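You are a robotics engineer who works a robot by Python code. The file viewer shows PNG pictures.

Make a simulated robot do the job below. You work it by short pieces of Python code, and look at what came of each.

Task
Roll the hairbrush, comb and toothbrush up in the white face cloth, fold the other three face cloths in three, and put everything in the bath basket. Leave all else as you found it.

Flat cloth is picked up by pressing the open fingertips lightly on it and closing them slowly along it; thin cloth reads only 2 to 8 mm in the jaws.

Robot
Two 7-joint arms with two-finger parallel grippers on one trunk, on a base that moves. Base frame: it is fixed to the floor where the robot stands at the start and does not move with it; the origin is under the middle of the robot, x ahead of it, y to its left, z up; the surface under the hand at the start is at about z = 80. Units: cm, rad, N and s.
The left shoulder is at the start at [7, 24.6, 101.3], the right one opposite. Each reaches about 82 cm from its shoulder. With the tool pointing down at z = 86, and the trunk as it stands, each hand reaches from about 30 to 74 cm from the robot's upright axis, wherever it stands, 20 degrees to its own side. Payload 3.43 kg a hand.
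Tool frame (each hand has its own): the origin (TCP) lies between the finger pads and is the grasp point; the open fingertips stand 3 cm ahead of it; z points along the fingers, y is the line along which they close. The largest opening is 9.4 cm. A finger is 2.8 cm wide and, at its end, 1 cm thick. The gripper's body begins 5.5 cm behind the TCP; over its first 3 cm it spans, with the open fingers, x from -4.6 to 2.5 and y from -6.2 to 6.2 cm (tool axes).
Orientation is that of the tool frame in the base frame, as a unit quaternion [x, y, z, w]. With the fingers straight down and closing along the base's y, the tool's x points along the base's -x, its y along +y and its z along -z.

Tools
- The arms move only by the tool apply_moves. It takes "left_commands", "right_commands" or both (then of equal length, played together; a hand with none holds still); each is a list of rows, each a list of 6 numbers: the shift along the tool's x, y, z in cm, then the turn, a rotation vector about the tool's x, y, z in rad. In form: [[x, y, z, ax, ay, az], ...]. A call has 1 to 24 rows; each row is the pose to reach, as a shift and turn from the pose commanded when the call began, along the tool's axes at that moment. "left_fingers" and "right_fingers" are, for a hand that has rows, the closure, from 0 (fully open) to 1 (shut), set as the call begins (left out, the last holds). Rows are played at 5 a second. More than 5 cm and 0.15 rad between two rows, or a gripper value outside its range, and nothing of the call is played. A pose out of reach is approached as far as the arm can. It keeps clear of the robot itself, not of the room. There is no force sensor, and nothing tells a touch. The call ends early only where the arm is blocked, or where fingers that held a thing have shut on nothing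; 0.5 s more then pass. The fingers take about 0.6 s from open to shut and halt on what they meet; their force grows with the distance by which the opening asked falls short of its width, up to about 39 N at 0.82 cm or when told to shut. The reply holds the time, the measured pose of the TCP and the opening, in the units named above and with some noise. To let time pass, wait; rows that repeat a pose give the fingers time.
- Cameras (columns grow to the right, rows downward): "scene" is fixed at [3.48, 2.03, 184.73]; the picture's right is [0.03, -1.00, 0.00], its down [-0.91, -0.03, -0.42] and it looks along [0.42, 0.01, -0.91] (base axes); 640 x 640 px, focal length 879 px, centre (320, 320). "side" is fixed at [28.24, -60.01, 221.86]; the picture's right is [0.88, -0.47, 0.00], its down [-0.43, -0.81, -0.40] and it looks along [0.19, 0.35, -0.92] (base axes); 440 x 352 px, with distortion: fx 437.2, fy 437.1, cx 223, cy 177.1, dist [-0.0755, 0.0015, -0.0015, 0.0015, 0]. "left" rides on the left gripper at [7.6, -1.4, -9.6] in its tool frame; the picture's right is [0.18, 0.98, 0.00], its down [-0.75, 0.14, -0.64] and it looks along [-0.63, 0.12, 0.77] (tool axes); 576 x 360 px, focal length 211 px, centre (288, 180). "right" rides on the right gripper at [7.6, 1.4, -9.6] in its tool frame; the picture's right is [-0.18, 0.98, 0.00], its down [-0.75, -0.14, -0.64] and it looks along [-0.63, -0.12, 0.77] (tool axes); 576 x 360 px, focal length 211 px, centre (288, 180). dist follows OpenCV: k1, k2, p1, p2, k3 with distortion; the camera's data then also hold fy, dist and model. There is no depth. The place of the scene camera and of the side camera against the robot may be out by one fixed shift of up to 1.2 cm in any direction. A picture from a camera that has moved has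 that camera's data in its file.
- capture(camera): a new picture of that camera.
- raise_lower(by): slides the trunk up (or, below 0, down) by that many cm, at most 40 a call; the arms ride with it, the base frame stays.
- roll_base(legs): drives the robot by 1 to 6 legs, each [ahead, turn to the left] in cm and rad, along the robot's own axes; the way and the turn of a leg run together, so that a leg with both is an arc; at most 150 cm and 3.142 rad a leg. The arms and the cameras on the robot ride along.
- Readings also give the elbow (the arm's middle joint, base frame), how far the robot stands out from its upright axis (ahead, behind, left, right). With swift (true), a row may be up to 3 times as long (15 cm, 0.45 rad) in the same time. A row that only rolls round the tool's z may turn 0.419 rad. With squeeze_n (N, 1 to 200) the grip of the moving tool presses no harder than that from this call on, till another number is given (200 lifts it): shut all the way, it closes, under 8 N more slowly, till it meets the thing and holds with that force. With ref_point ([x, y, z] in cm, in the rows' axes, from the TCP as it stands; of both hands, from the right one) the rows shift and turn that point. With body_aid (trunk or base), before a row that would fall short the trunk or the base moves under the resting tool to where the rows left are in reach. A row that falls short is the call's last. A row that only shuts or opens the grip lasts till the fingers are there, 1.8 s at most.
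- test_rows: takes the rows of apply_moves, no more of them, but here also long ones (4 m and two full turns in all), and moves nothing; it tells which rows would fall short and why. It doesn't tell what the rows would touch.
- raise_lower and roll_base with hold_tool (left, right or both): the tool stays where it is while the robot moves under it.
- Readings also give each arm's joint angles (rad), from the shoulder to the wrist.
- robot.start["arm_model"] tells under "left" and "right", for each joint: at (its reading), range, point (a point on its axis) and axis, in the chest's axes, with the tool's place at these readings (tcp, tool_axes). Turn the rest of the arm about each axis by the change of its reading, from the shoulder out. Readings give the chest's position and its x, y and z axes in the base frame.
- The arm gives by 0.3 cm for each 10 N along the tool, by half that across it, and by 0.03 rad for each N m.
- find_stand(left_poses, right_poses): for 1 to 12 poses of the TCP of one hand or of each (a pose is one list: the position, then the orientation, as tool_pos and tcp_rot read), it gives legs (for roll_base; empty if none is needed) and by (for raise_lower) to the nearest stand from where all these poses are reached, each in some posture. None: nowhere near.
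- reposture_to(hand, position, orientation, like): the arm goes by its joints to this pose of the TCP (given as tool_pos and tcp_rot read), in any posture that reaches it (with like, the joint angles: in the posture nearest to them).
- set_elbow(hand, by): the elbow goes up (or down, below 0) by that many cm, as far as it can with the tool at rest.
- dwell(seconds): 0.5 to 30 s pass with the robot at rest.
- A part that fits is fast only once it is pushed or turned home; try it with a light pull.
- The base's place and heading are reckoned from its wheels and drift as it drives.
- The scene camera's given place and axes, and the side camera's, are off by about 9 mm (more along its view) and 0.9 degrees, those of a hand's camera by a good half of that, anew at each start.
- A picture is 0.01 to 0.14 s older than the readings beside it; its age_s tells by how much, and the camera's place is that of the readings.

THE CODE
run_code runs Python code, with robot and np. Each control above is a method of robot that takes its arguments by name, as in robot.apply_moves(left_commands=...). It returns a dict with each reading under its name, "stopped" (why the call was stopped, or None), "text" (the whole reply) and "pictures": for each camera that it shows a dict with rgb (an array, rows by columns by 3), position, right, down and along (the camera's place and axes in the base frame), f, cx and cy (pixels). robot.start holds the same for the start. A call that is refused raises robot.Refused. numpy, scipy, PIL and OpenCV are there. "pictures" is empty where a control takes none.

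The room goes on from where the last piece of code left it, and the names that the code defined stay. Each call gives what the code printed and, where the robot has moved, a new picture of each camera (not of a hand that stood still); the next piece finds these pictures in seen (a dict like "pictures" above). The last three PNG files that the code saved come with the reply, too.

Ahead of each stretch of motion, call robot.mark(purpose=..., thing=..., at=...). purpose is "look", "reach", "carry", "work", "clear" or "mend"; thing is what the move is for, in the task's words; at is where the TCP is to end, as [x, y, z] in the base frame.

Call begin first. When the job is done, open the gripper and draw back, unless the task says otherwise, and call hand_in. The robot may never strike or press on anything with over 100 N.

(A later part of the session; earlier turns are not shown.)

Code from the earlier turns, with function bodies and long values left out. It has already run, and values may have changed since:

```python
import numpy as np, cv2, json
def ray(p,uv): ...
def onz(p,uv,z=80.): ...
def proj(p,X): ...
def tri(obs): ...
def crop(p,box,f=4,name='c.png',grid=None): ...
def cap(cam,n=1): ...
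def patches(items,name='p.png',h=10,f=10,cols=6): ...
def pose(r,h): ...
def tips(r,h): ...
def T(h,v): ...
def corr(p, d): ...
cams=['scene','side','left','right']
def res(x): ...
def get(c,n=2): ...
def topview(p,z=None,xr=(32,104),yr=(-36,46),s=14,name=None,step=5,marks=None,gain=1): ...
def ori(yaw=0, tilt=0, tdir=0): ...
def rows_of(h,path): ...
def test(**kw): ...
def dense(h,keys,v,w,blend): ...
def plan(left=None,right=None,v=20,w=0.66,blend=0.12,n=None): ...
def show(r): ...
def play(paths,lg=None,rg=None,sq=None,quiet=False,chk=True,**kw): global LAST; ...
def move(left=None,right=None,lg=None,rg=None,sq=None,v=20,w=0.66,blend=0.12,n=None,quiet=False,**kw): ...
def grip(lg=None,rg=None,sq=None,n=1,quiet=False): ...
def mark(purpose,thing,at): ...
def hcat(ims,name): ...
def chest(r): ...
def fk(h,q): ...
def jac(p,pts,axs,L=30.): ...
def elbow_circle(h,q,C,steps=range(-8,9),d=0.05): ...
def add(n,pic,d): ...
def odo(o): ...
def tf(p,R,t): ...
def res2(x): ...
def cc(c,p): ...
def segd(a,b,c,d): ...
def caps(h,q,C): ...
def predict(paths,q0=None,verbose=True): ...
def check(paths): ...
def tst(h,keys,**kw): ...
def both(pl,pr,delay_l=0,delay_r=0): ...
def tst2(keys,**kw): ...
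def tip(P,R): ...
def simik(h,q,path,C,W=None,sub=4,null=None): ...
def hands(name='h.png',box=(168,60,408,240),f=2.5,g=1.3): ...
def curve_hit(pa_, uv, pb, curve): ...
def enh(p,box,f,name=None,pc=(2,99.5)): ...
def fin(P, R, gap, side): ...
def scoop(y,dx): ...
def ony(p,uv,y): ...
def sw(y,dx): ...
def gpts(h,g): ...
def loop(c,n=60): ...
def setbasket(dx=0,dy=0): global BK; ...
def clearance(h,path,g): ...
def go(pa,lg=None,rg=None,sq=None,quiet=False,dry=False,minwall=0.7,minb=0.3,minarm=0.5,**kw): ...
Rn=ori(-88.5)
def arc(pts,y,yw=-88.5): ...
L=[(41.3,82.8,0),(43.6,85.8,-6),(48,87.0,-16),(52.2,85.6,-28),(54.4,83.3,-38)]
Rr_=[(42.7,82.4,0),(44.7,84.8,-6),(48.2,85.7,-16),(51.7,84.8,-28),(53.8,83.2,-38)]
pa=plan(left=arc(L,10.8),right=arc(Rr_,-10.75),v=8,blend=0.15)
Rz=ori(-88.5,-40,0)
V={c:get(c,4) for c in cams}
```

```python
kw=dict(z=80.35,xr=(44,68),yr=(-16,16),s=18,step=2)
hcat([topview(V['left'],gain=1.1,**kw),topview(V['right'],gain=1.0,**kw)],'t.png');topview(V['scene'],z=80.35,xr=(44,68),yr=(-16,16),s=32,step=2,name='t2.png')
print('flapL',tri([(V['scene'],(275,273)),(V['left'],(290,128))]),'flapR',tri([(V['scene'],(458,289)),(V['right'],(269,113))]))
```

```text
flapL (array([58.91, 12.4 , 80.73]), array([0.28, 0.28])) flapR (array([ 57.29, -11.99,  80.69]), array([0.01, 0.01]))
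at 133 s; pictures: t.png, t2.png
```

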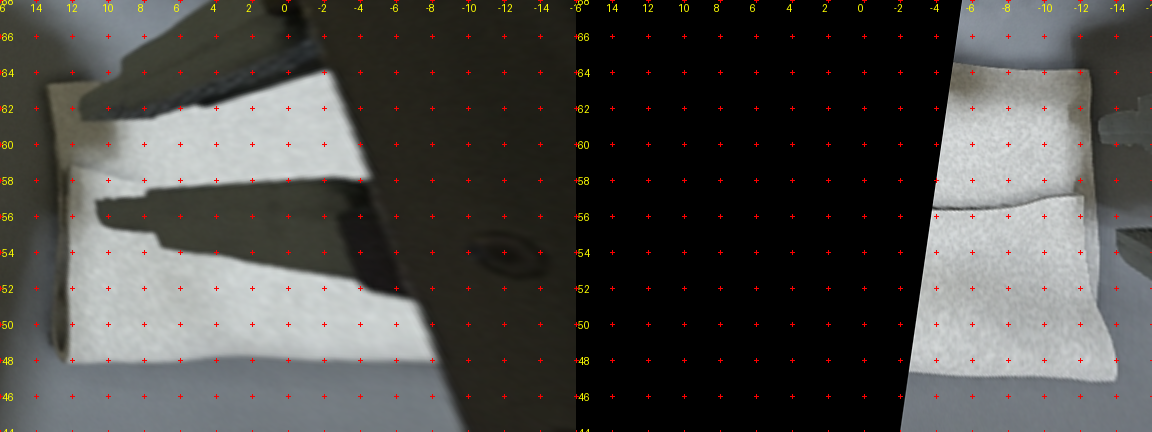

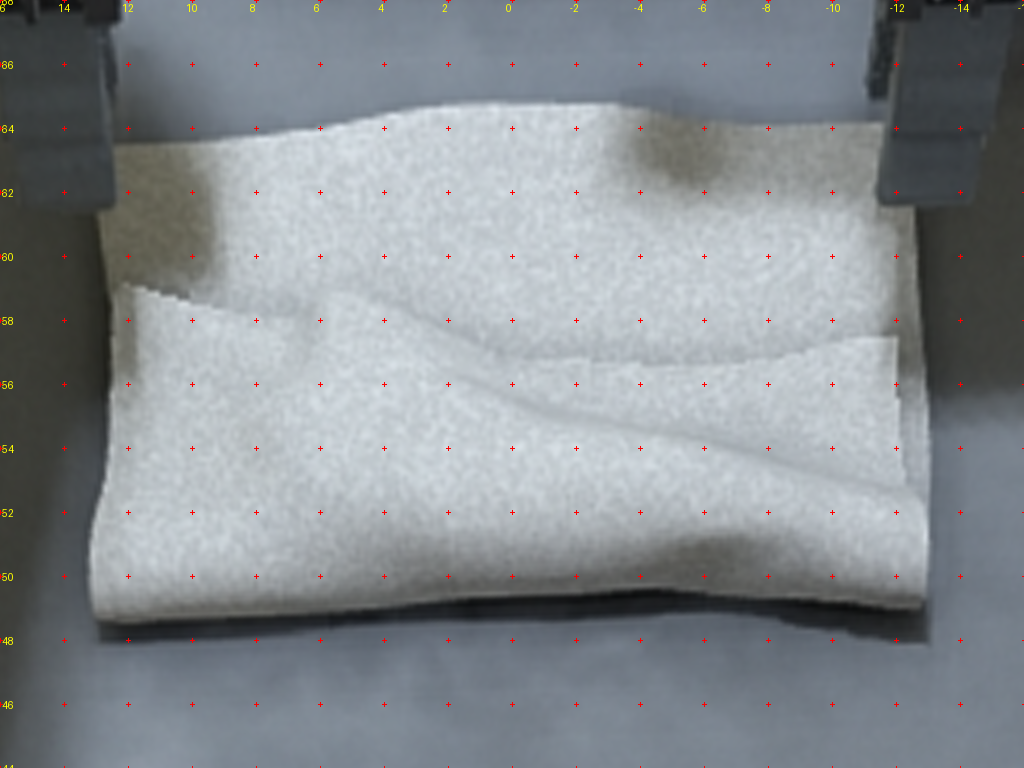

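```python
mark('reach','white face cloth, far edge',[61.75,10.8,83.1])
go(plan(left=[tip([61.75,10.8,82.5],Rn),tip([61.75,10.8,80.1],Rn)],right=[tip([62.3,-10.6,82.5],Rn),tip([62.3,-10.6,80.05],Rn)],v=8))
mark('work','white face cloth, pinch the far edge',[61.75,10.8,83.1])
r=grip(lg=0,rg=0,sq=7);hands();crop(get('scene'),(240,220,480,380),5,'a.png',20)
```

```text
rows 7 elbow-wall 13.0 arms 5.8 | left basket 3.2 walls 17.5 body-table 4.1 | right basket 3.0 walls 28.7 body-table 4.1 
t=134.7 
 left: [61.74 10.8  83.37] err [-0.01  0.    0.27] rot 0.3 gap 2.81 elbow [31.5, 19.5, 114.2] q [ 2.16  0.53  0.68  1.45 -0.56 -1.36 -0.81]
 right: [ 62.32 -10.57  83.23] err [0.02 0.03 0.18] rot 0.3 gap 2.77 elbow [49.5, -41.1, 107.7] q [ 1.81  0.12  1.24  1.25  1.41  1.65 -0.84] 
 chest [9.63, -23.19, 101.58] base [9.82, -23.09, 0.194] out [64.0, 27.0, 46.0, 33.0] 
t=137.6 
 left: [61.66 10.74 83.41] err [-0.09 -0.06  0.31] rot 0.6 gap 0.44 elbow [31.4, 19.8, 113.9] q [ 2.16  0.54  0.7   1.46 -0.58 -1.37 -0.79]
 right: [ 62.28 -10.54  83.26] err [-0.02  0.06  0.21] rot 0.2 gap 0.37 elbow [49.5, -41.0, 107.7] q [ 1.82  0.12  1.24  1.25  1.41  1.65 -0.84] 
 chest [9.59, -23.22, 101.54] base [9.82, -23.09, 0.194] out [64.0, 27.0, 46.0, 33.0]
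at 138 s; pictures: scene, right, left, side, h.png, a.png
```

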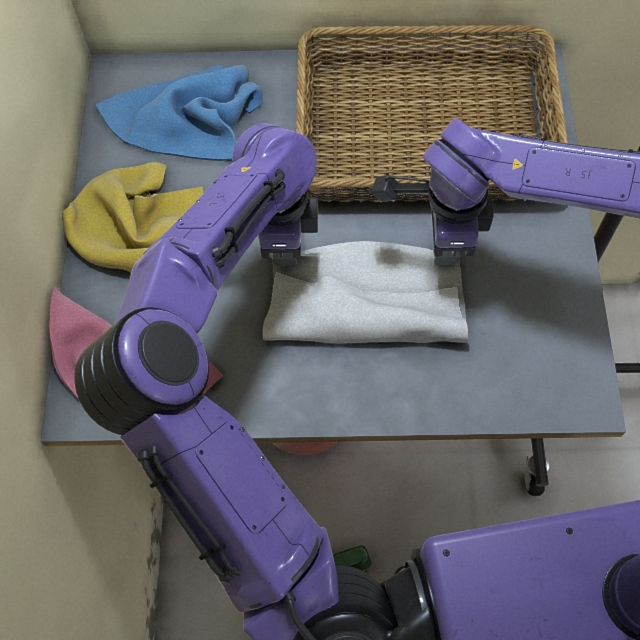

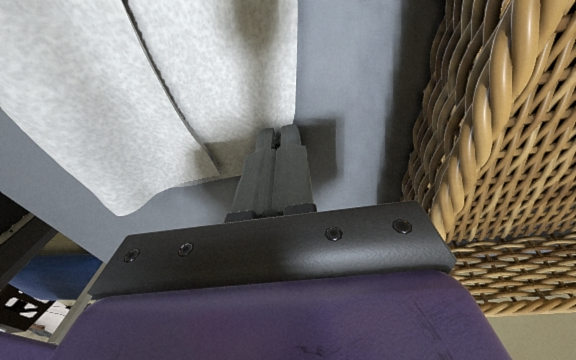

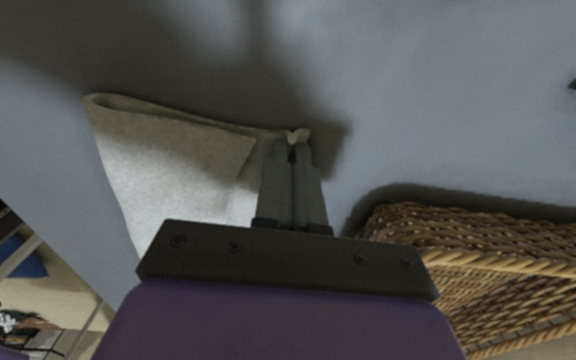

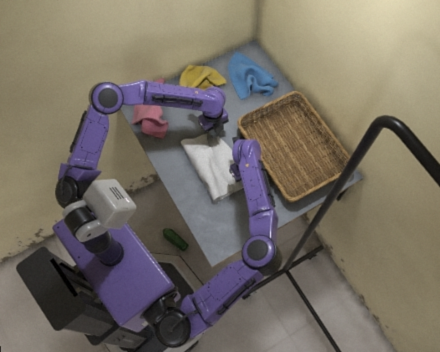

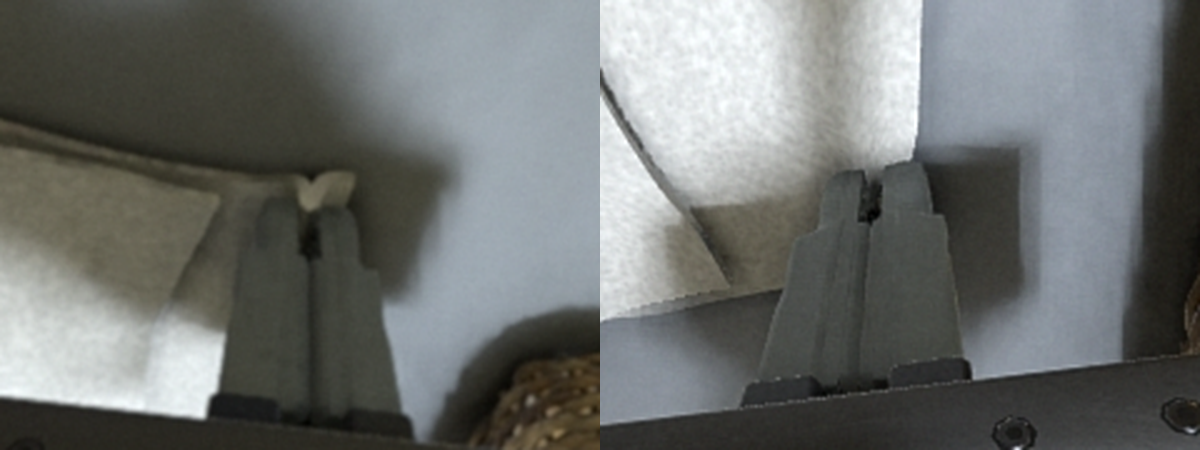

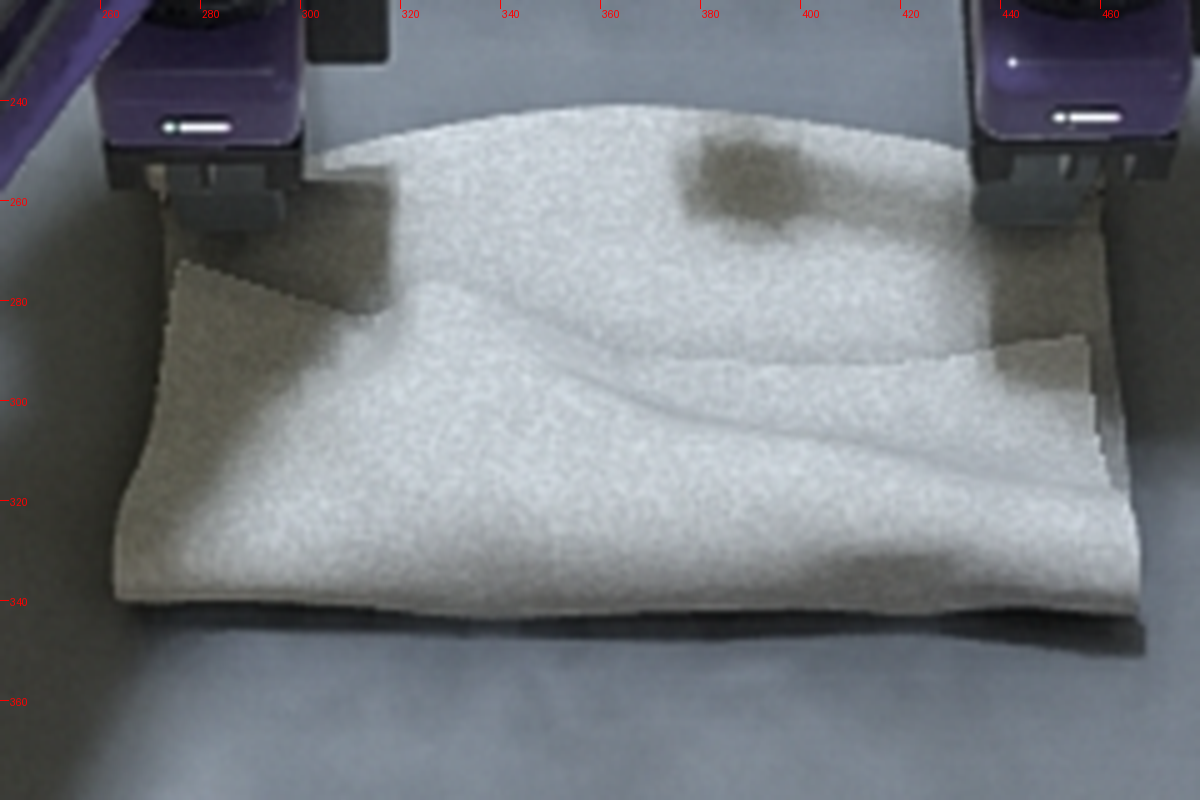

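```python
L=[(61.2,82.3,0),(58.5,83.6,5),(53.5,83.9,10)]
pa=plan(left=arc(L,10.8),right=arc([(x_+0.3,z_,t_) for x_,z_,t_ in L],-10.6),v=6,blend=0.15)
mark('work','white face cloth, roll the far side over',[47,10.8,85])
r=go(pa,sq=20);hands();crop(get('scene'),(240,240,480,400),5,'a.png',20)
```

```text
rows 12 elbow-wall 7.2 arms 5.8 | left basket 3.4 walls 19.0 body-table 4.4 | right basket 3.3 walls 31.9 body-table 4.4 
t=140.5 
 left: [52.92 10.77 86.91] err [-0.06 -0.03  0.06] rot 0.3 gap 0.41 elbow [21.3, 25.1, 116.9] q [ 2.53  0.83  0.56  2.   -0.85 -1.22 -0.61]
 right: [ 53.34 -10.57  86.8 ] err [ 0.06  0.03 -0.05] rot 0.5 gap 0.33 elbow [48.4, -43.4, 112.0] q [ 1.97  0.2   1.29  1.7   1.29  1.62 -0.44] 
 chest [9.73, -23.16, 101.45] base [9.82, -23.09, 0.194] out [53.0, 27.0, 53.0, 34.0]
at 140 s; pictures: scene, right, left, side, h.png, a.png
```

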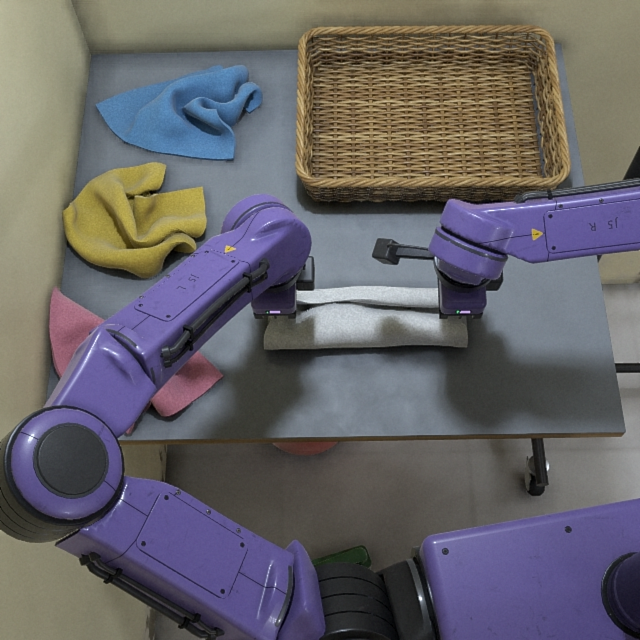

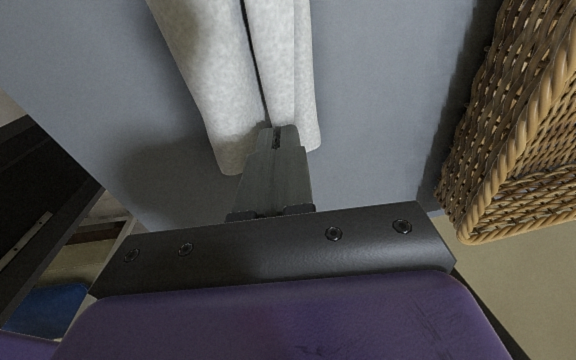

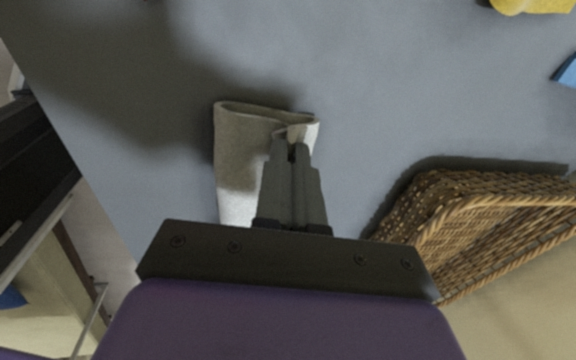

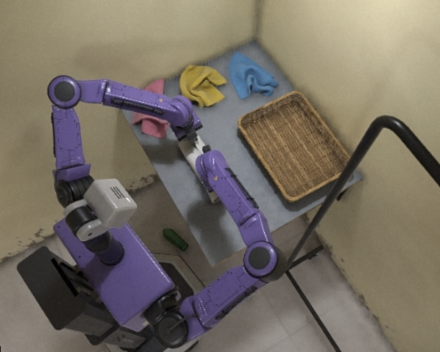

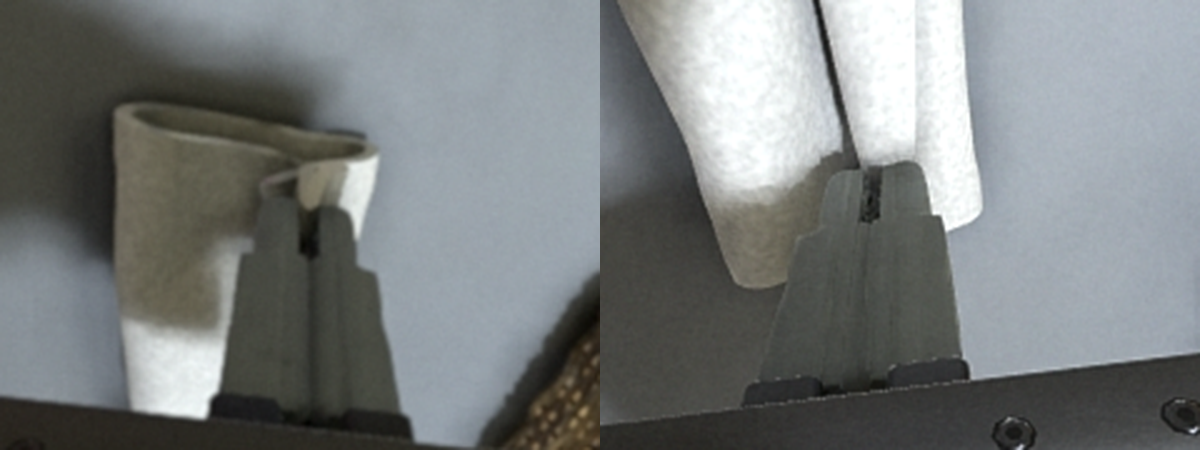

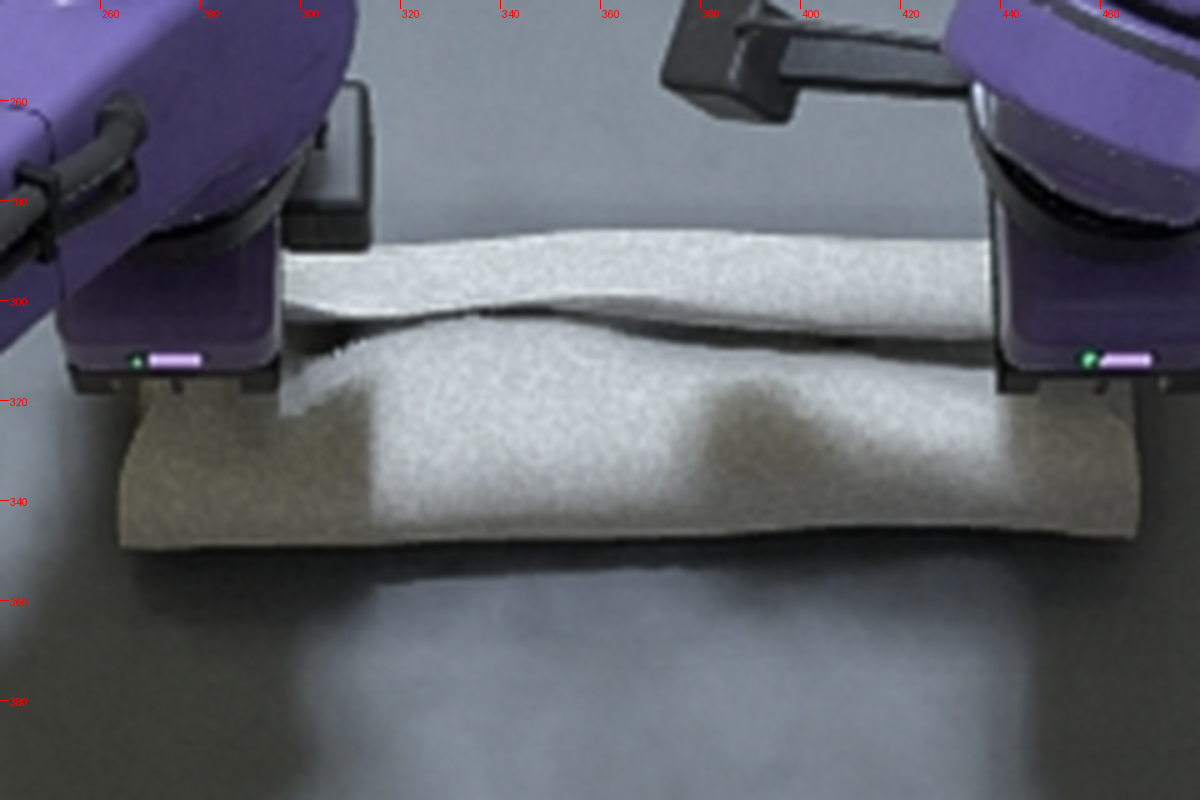

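```python
enh(get('left',5),(205,90,335,170),9,'b.png',(3,97))
L=[(51.5,84.1,12),(49.2,83.8,16)]
pa=plan(left=arc(L,10.8),right=arc([(x_+0.2,z_,t_) for x_,z_,t_ in L],-10.6),v=4,blend=0.1)
r=go(pa);hands();crop(get('scene'),(240,240,480,400),5,'a.png',20)
```

```text
rows 8 elbow-wall 4.4 arms 5.8 | left basket 14.1 walls 18.8 body-table 7.2 | right basket 14.2 walls 40.2 body-table 7.2 
t=142.7 
 left: [48.31 10.78 86.66] err [-0.06 -0.02 -0.02] rot 0.5 gap 0.41 elbow [15.9, 27.5, 115.5] q [ 2.73  1.01  0.42  2.24 -1.06 -1.17 -0.5 ]
 right: [ 48.6  -10.48  86.65] err [ 0.03  0.12 -0.03] rot 0.2 gap 0.33 elbow [47.8, -42.6, 113.5] q [ 2.02  0.17  1.31  1.88  1.2   1.62 -0.22] 
 chest [9.71, -23.13, 101.45] base [9.82, -23.09, 0.194] out [48.0, 27.0, 56.0, 33.0]
at 143 s; pictures: scene, right, left, side, b.png, h.png, a.png
```

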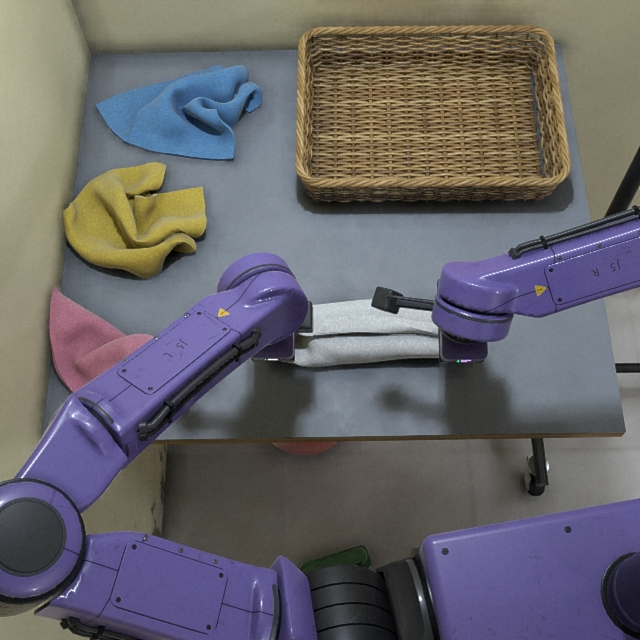

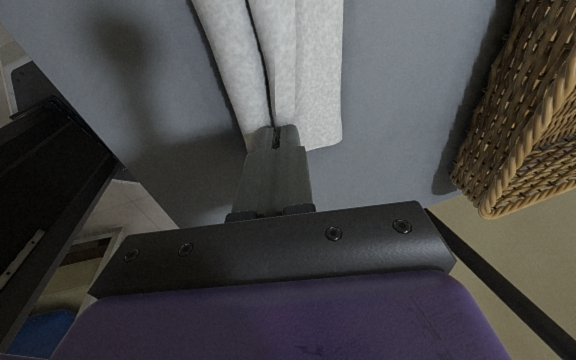

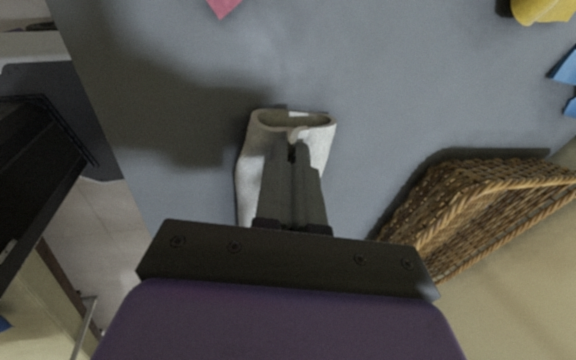

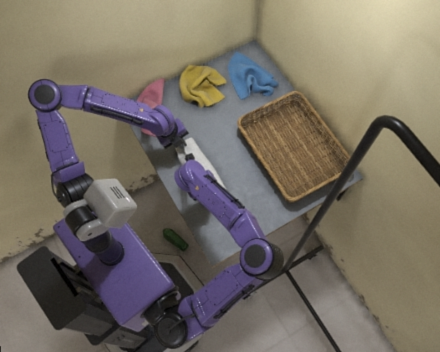

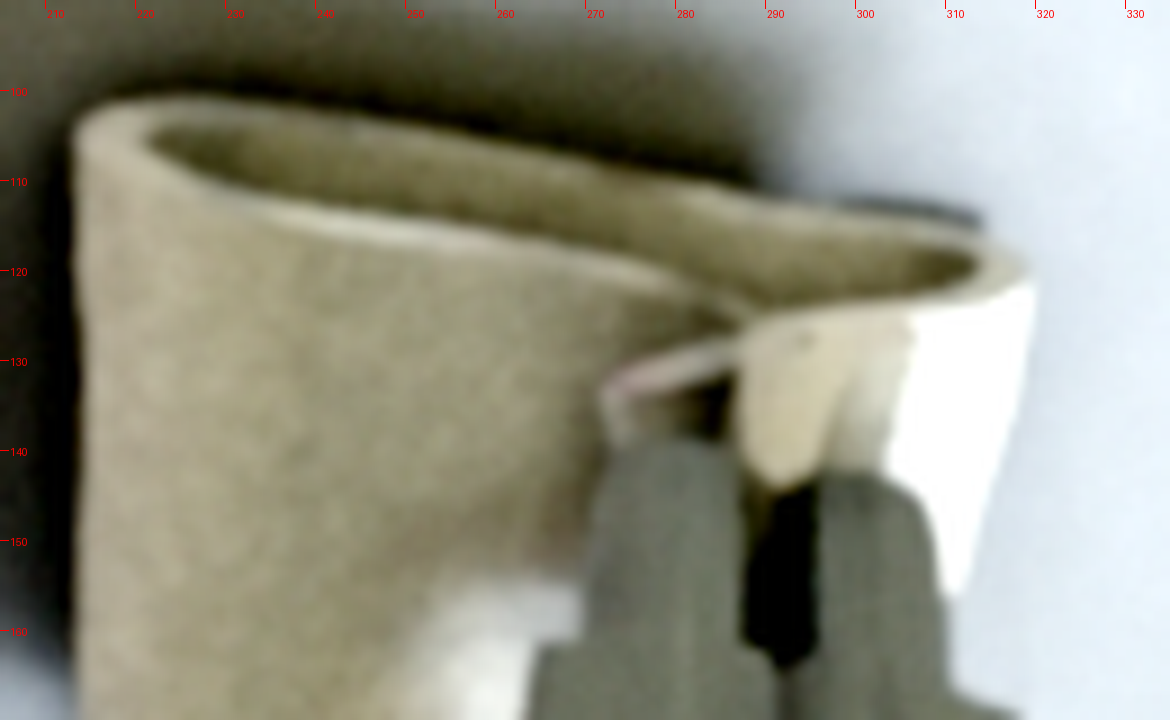

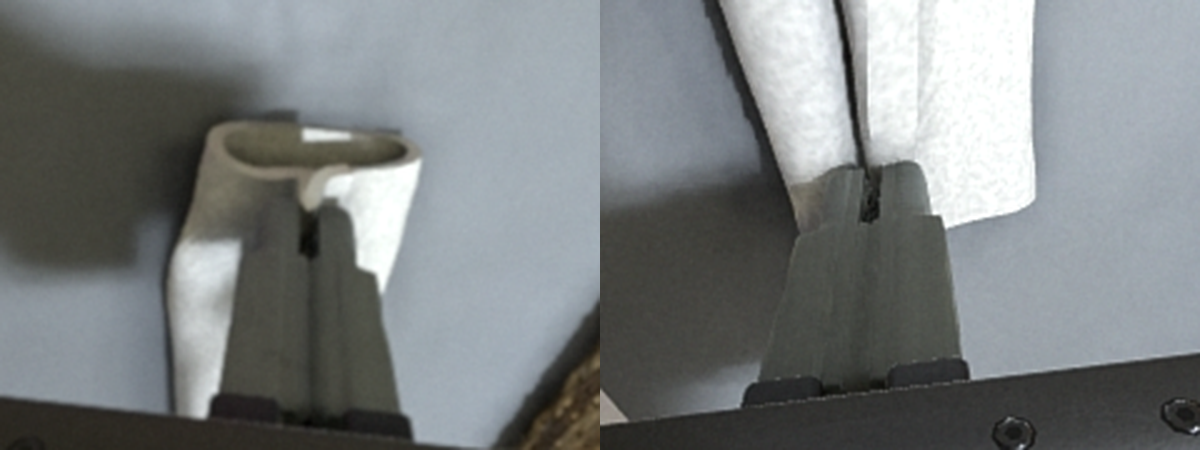

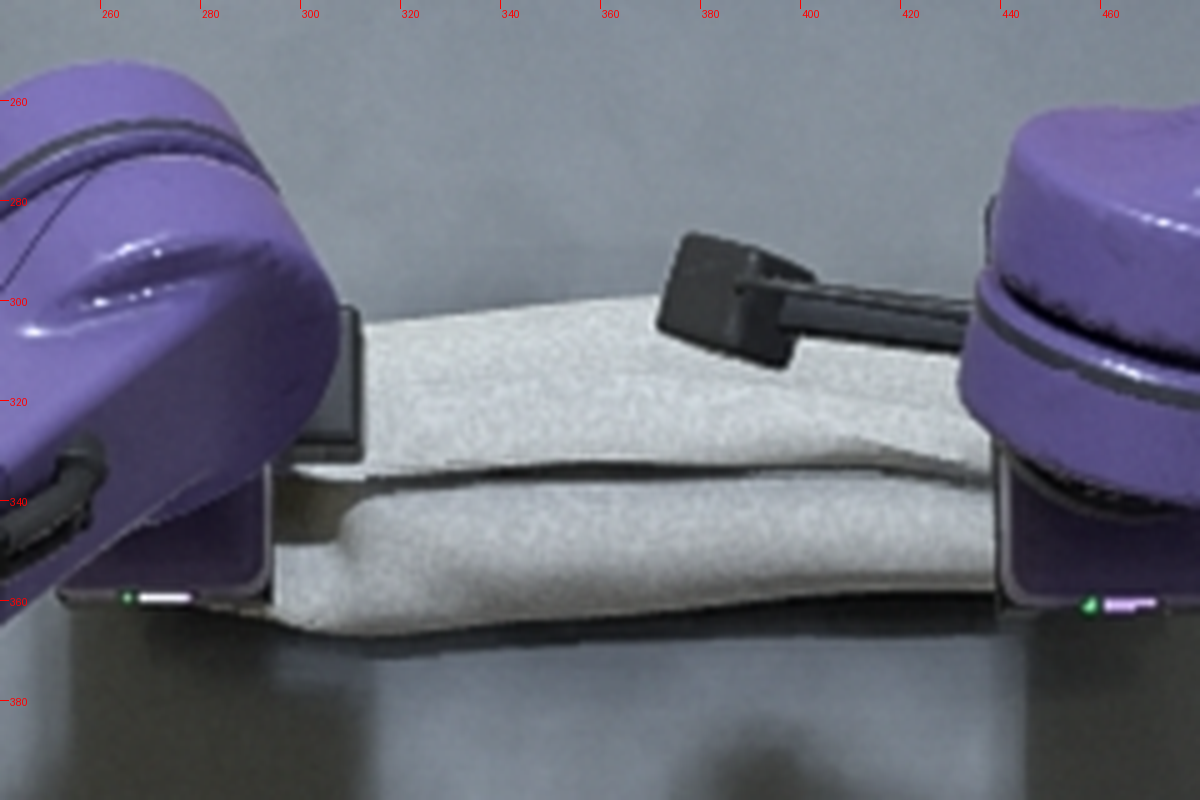

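```python
V={c:get(c,8) for c in cams}
enh(V['left'],(225,95,345,230),8,'a.png',(3,99));enh(V['right'],(180,0,360,170),6,'b.png',(35,99.9));enh(V['side'],(165,125,235,200),12,'c.png',(10,99.9))
for uv in [(251,113),(290,109),(335,122),(290,131),(270,128),(305,128)]: print(uv,ony(V['left'],uv,12.7))
for uv in [(193,0),(247,148),(343,0),(341,143),(245,0),(297,0)]: print(uv,onz(V['right'],uv,81.5),onz(V['right'],uv,83.3))
```

```text
(251, 113) [46.79 12.7  80.55]
(290, 109) [50.33 12.7  79.12]
(335, 122) [53.87 12.7  80.95]
(290, 131) [49.21 12.7  82.97]
(270, 128) [47.8 12.7 82.7]
(305, 128) [50.58 12.7  82.37]
(193, 0) [46.88 -2.2  81.5 ] [46.97 -2.3  83.3 ]
(247, 148) [ 47.2  -11.16  81.5 ] [ 47.25 -10.18  83.3 ]
(343, 0) [55.23 -3.4  81.5 ] [54.31 -3.36 83.3 ]
(341, 143) [ 55.2  -13.16  81.5 ] [ 54.29 -11.94  83.3 ]
(245, 0) [49.5  -2.57 81.5 ] [49.28 -2.63 83.3 ]
(297, 0) [52.4  -2.99 81.5 ] [51.82 -3.   83.3 ]
at 143 s; pictures: a.png, b.png, c.png
```

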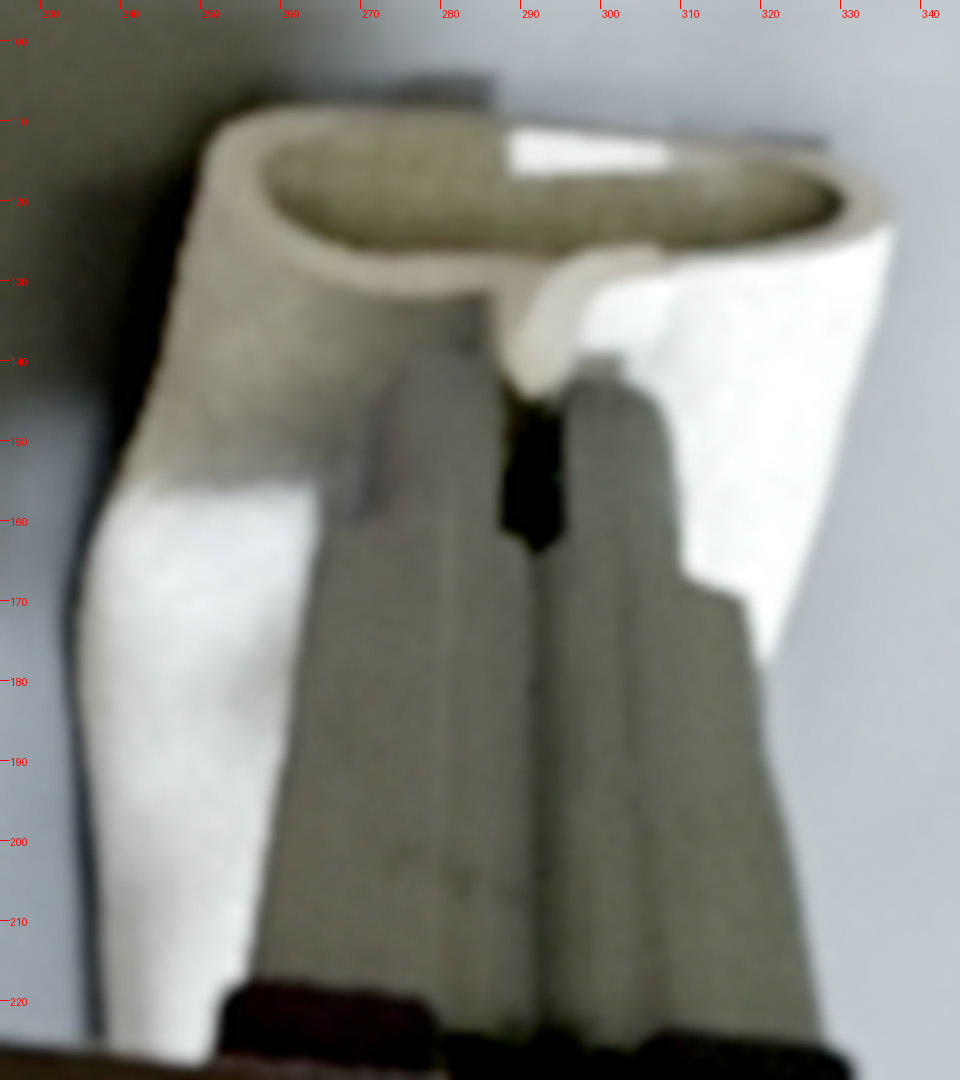

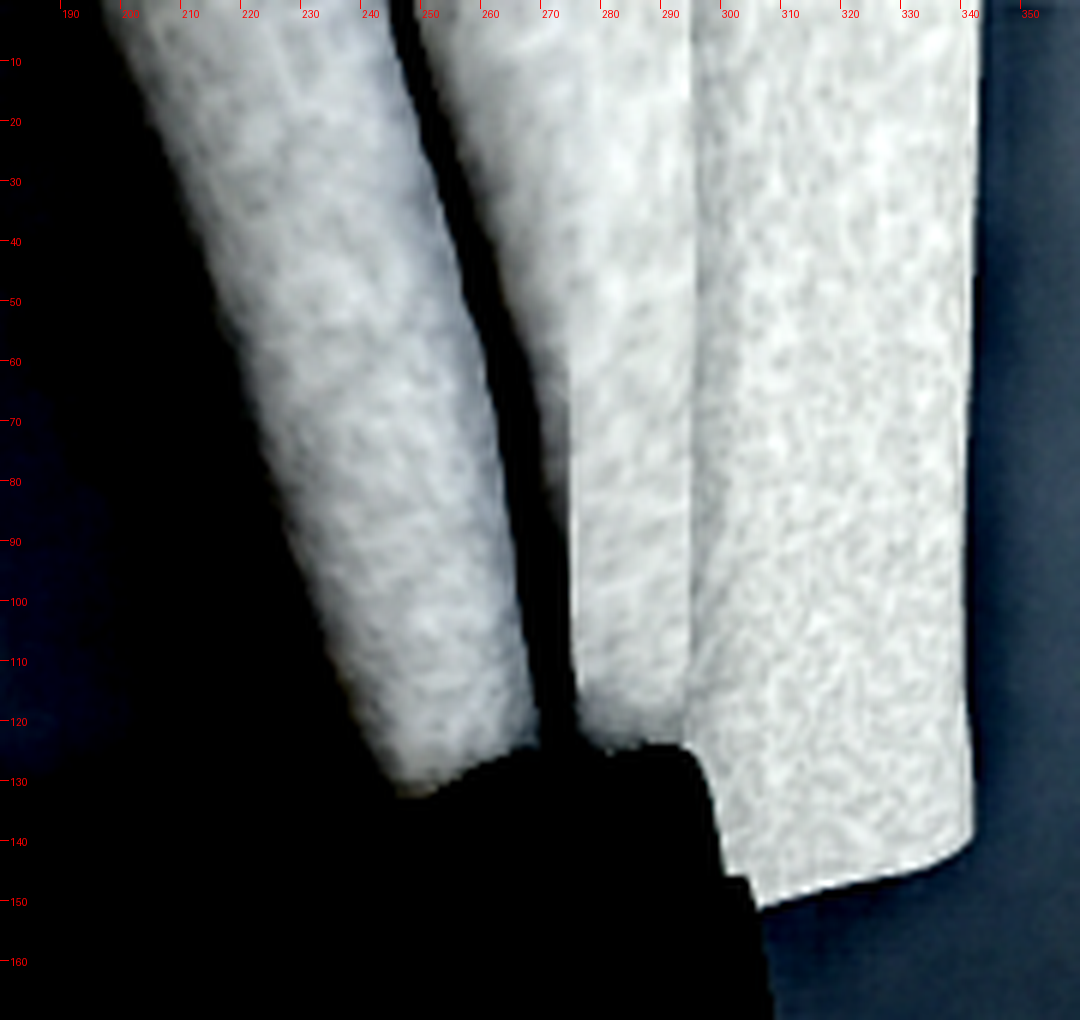

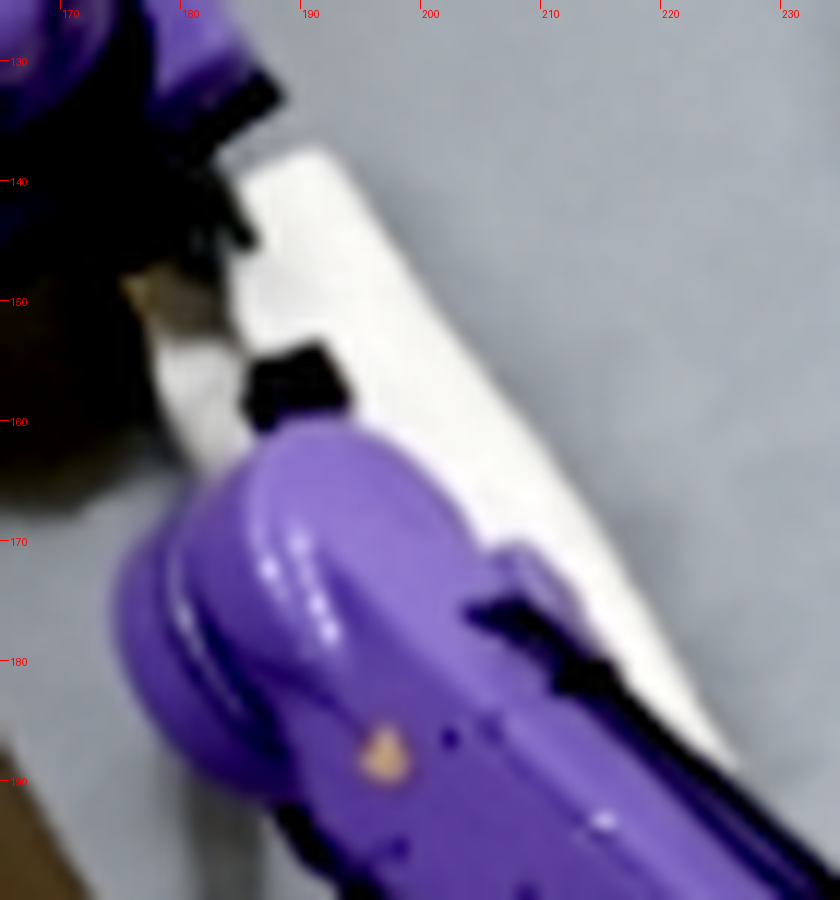

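```python
L=[(49.6,86.3,8),(48.0,87.6,5)]
pa=plan(left=arc([(x_-0.3,z_+0.2,t_) for x_,z_,t_ in L],10.8),right=arc([(x_+0.5,z_,t_) for x_,z_,t_ in L],-10.6),v=3.5,blend=0.1)
r=go(pa);hands();crop(get('scene'),(240,260,480,420),5,'a.png',20)
```

```text
rows 9 elbow-wall 4.7 arms 5.8 | left basket 18.4 walls 18.8 body-table 7.4 | right basket 18.1 walls 40.2 body-table 7.4 
t=145.0 
 left: [47.35 10.79 90.78] err [-0.09 -0.01 -0.01] rot 0.5 gap 0.41 elbow [16.8, 25.9, 117.9] q [ 2.75  0.92  0.49  2.12 -0.68 -1.42 -0.56]
 right: [ 48.33 -10.49  90.54] err [ 0.09  0.11 -0.05] rot 0.4 gap 0.3 elbow [47.8, -43.7, 113.7] q [ 2.02  0.21  1.38  1.77  1.38  1.71 -0.42] 
 chest [9.71, -23.14, 101.57] base [9.82, -23.09, 0.194] out [48.0, 27.0, 55.0, 33.0]
at 145 s; pictures: scene, right, left, side, h.png, a.png
```

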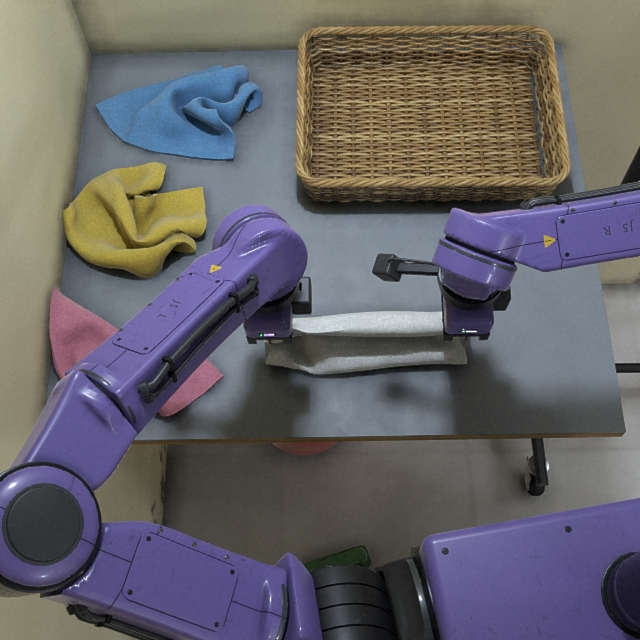

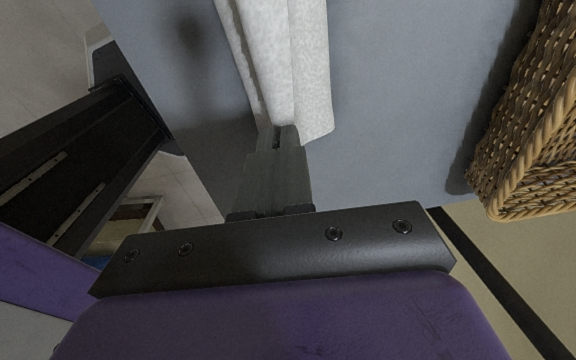

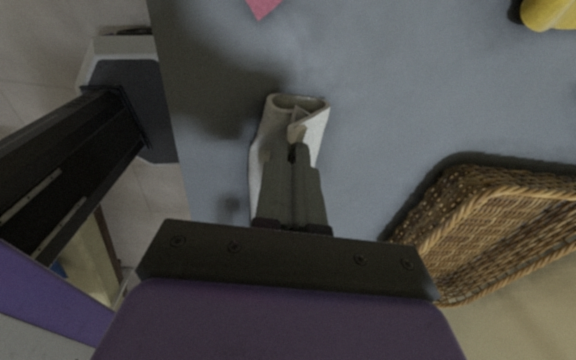

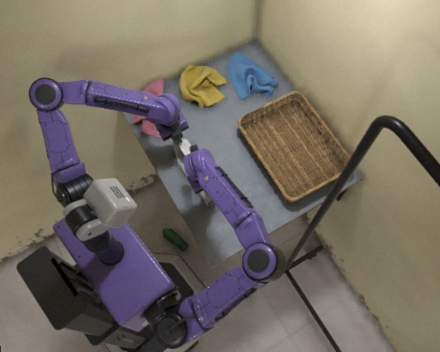

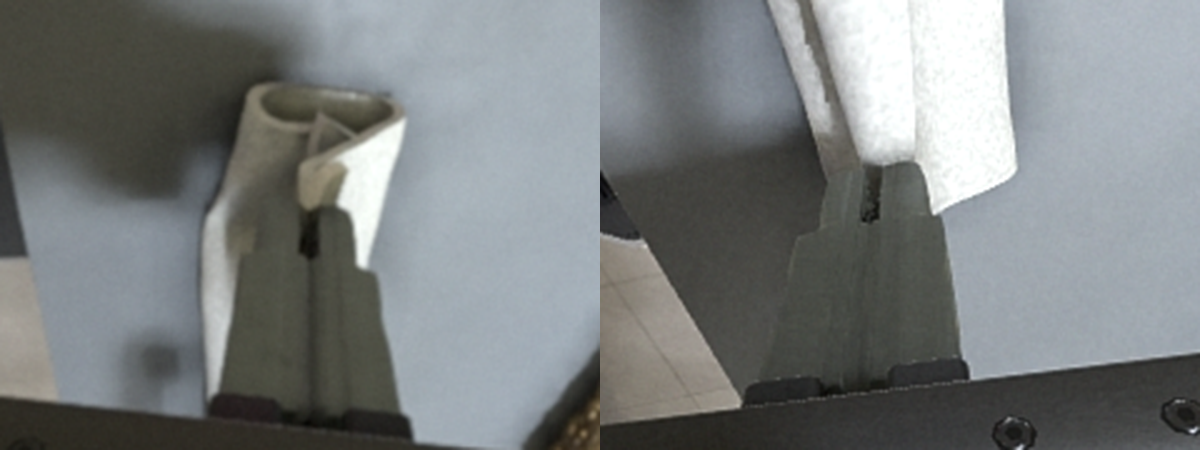

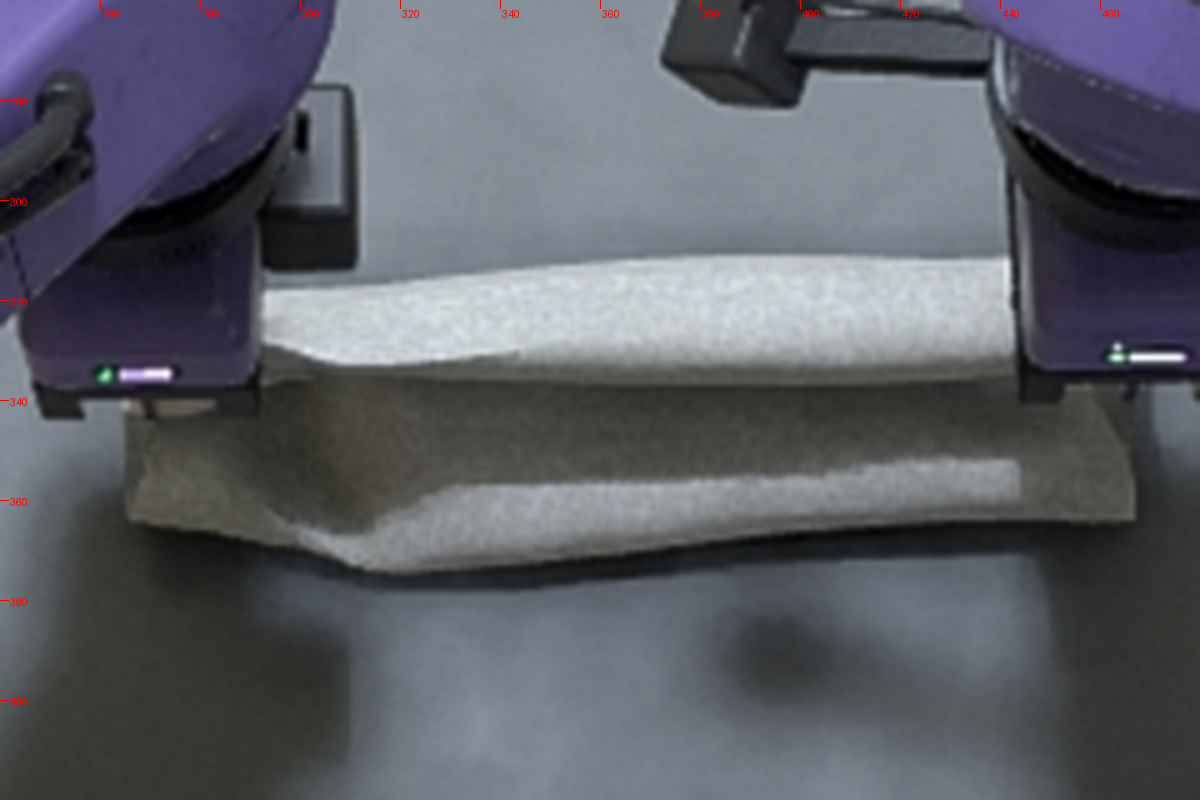

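```python
mark('look','things inside the white face cloth',[56.5,10.8,90])
pa=plan(left=arc([(52,88.2,0),(56.2,86.8,0)],10.8),right=arc([(52.8,88.0,0),(57,86.6,0)],-10.6),v=7,blend=0.1)
r=go(pa);V={c:get(c,4) for c in cams};hands();crop(V['scene'],(240,250,480,410),5,'a.png',20)
```

```text
rows 8 elbow-wall 6.5 arms 5.9 | left basket 11.6 walls 18.8 body-table 10.8 | right basket 11.2 walls 37.1 body-table 10.6 
t=147.0 
 left: [56.16 10.74 89.77] err [-0.04 -0.06 -0.03] rot 0.4 gap 0.41 elbow [25.7, 21.5, 118.5] q [ 2.44  0.64  0.62  1.71 -0.51 -1.44 -0.71]
 right: [ 57.07 -10.51  89.57] err [ 0.07  0.09 -0.03] rot 0.4 gap 0.3 elbow [48.5, -42.8, 111.7] q [ 1.96  0.18  1.31  1.45  1.44  1.74 -0.74] 
 chest [9.74, -23.16, 101.57] base [9.82, -23.09, 0.194] out [58.0, 27.0, 49.0, 34.0]
at 147 s; pictures: scene, right, left, side, h.png, a.png
```

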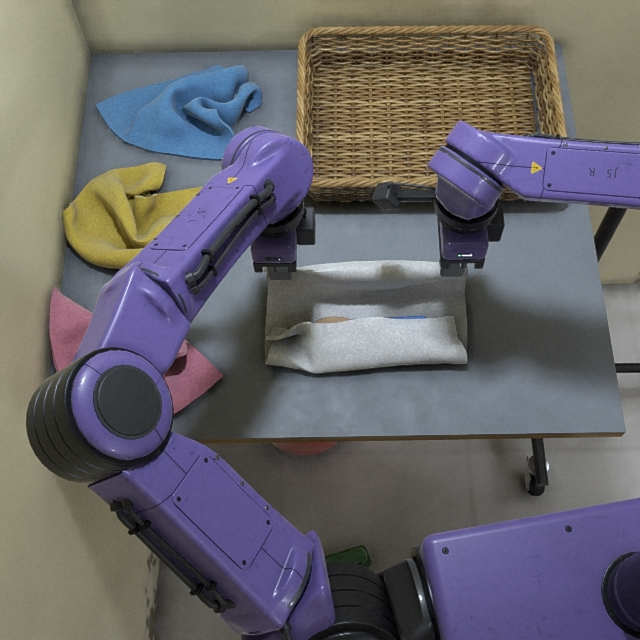

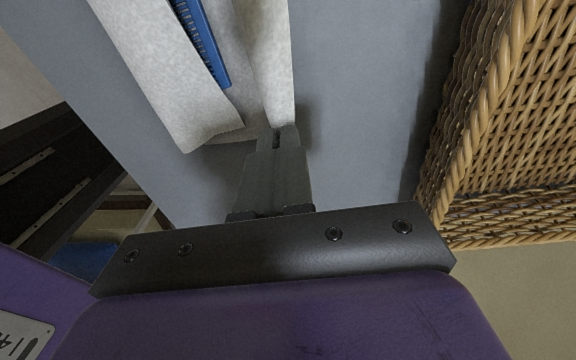

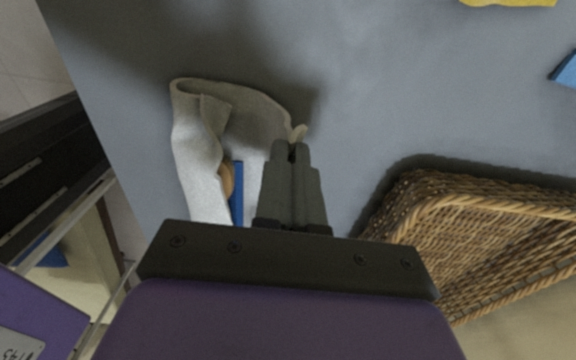

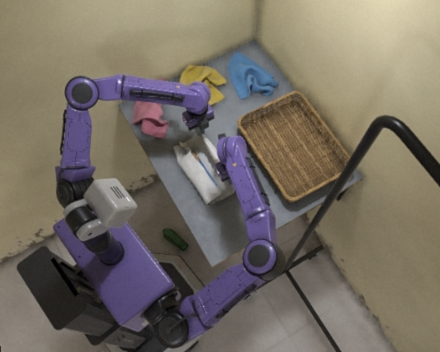

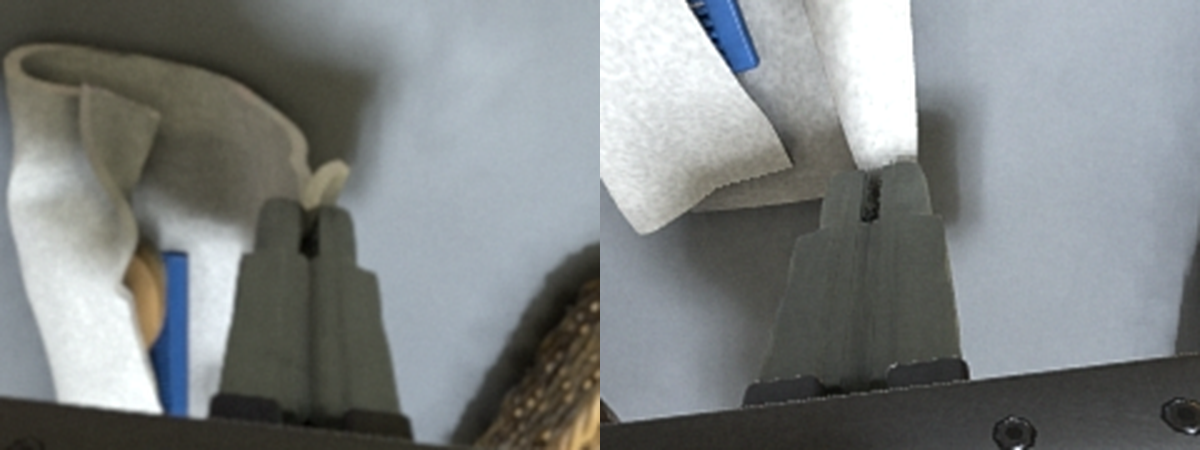

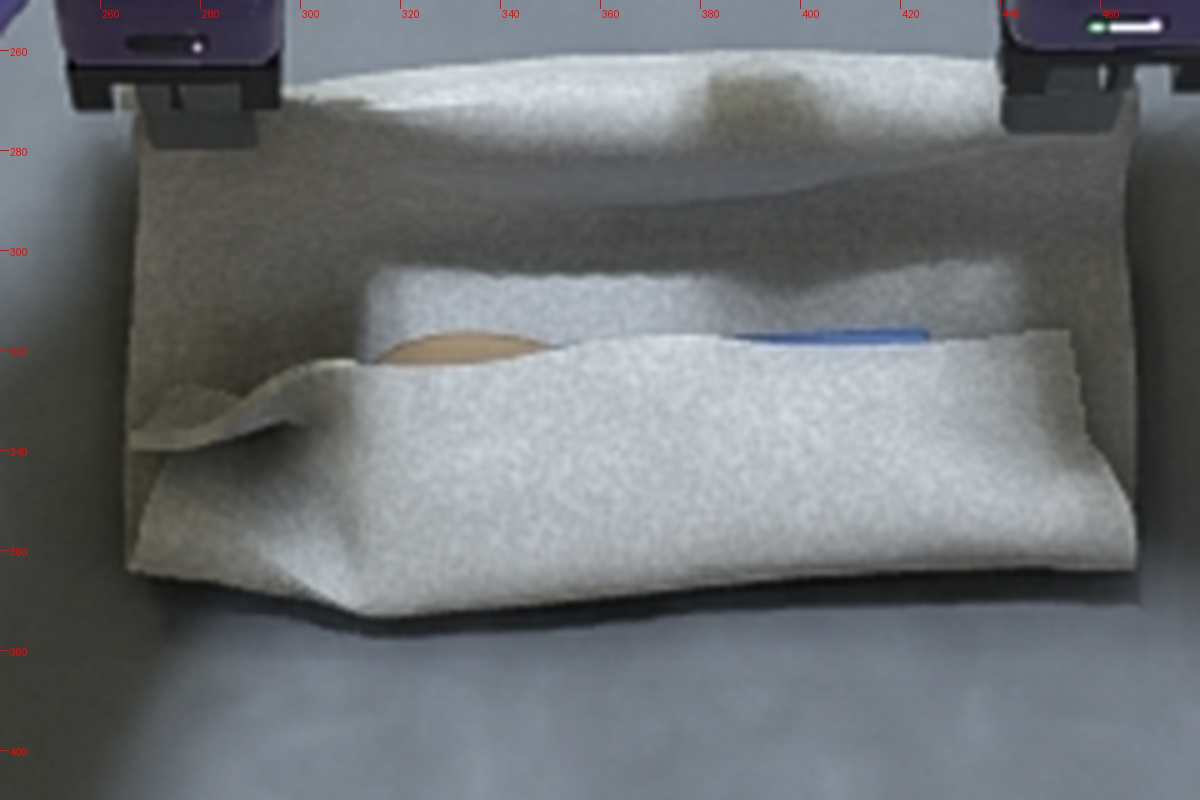

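```python
ps=get('scene',3); pd=get('side',3)
from PIL import Image
Image.fromarray(ps['rgb'].astype(np.uint8)).resize((1280,1280),Image.LANCZOS).save('a.png')
hands('h.png')
```

```text
at 147 s; pictures: a.png, h.png
```

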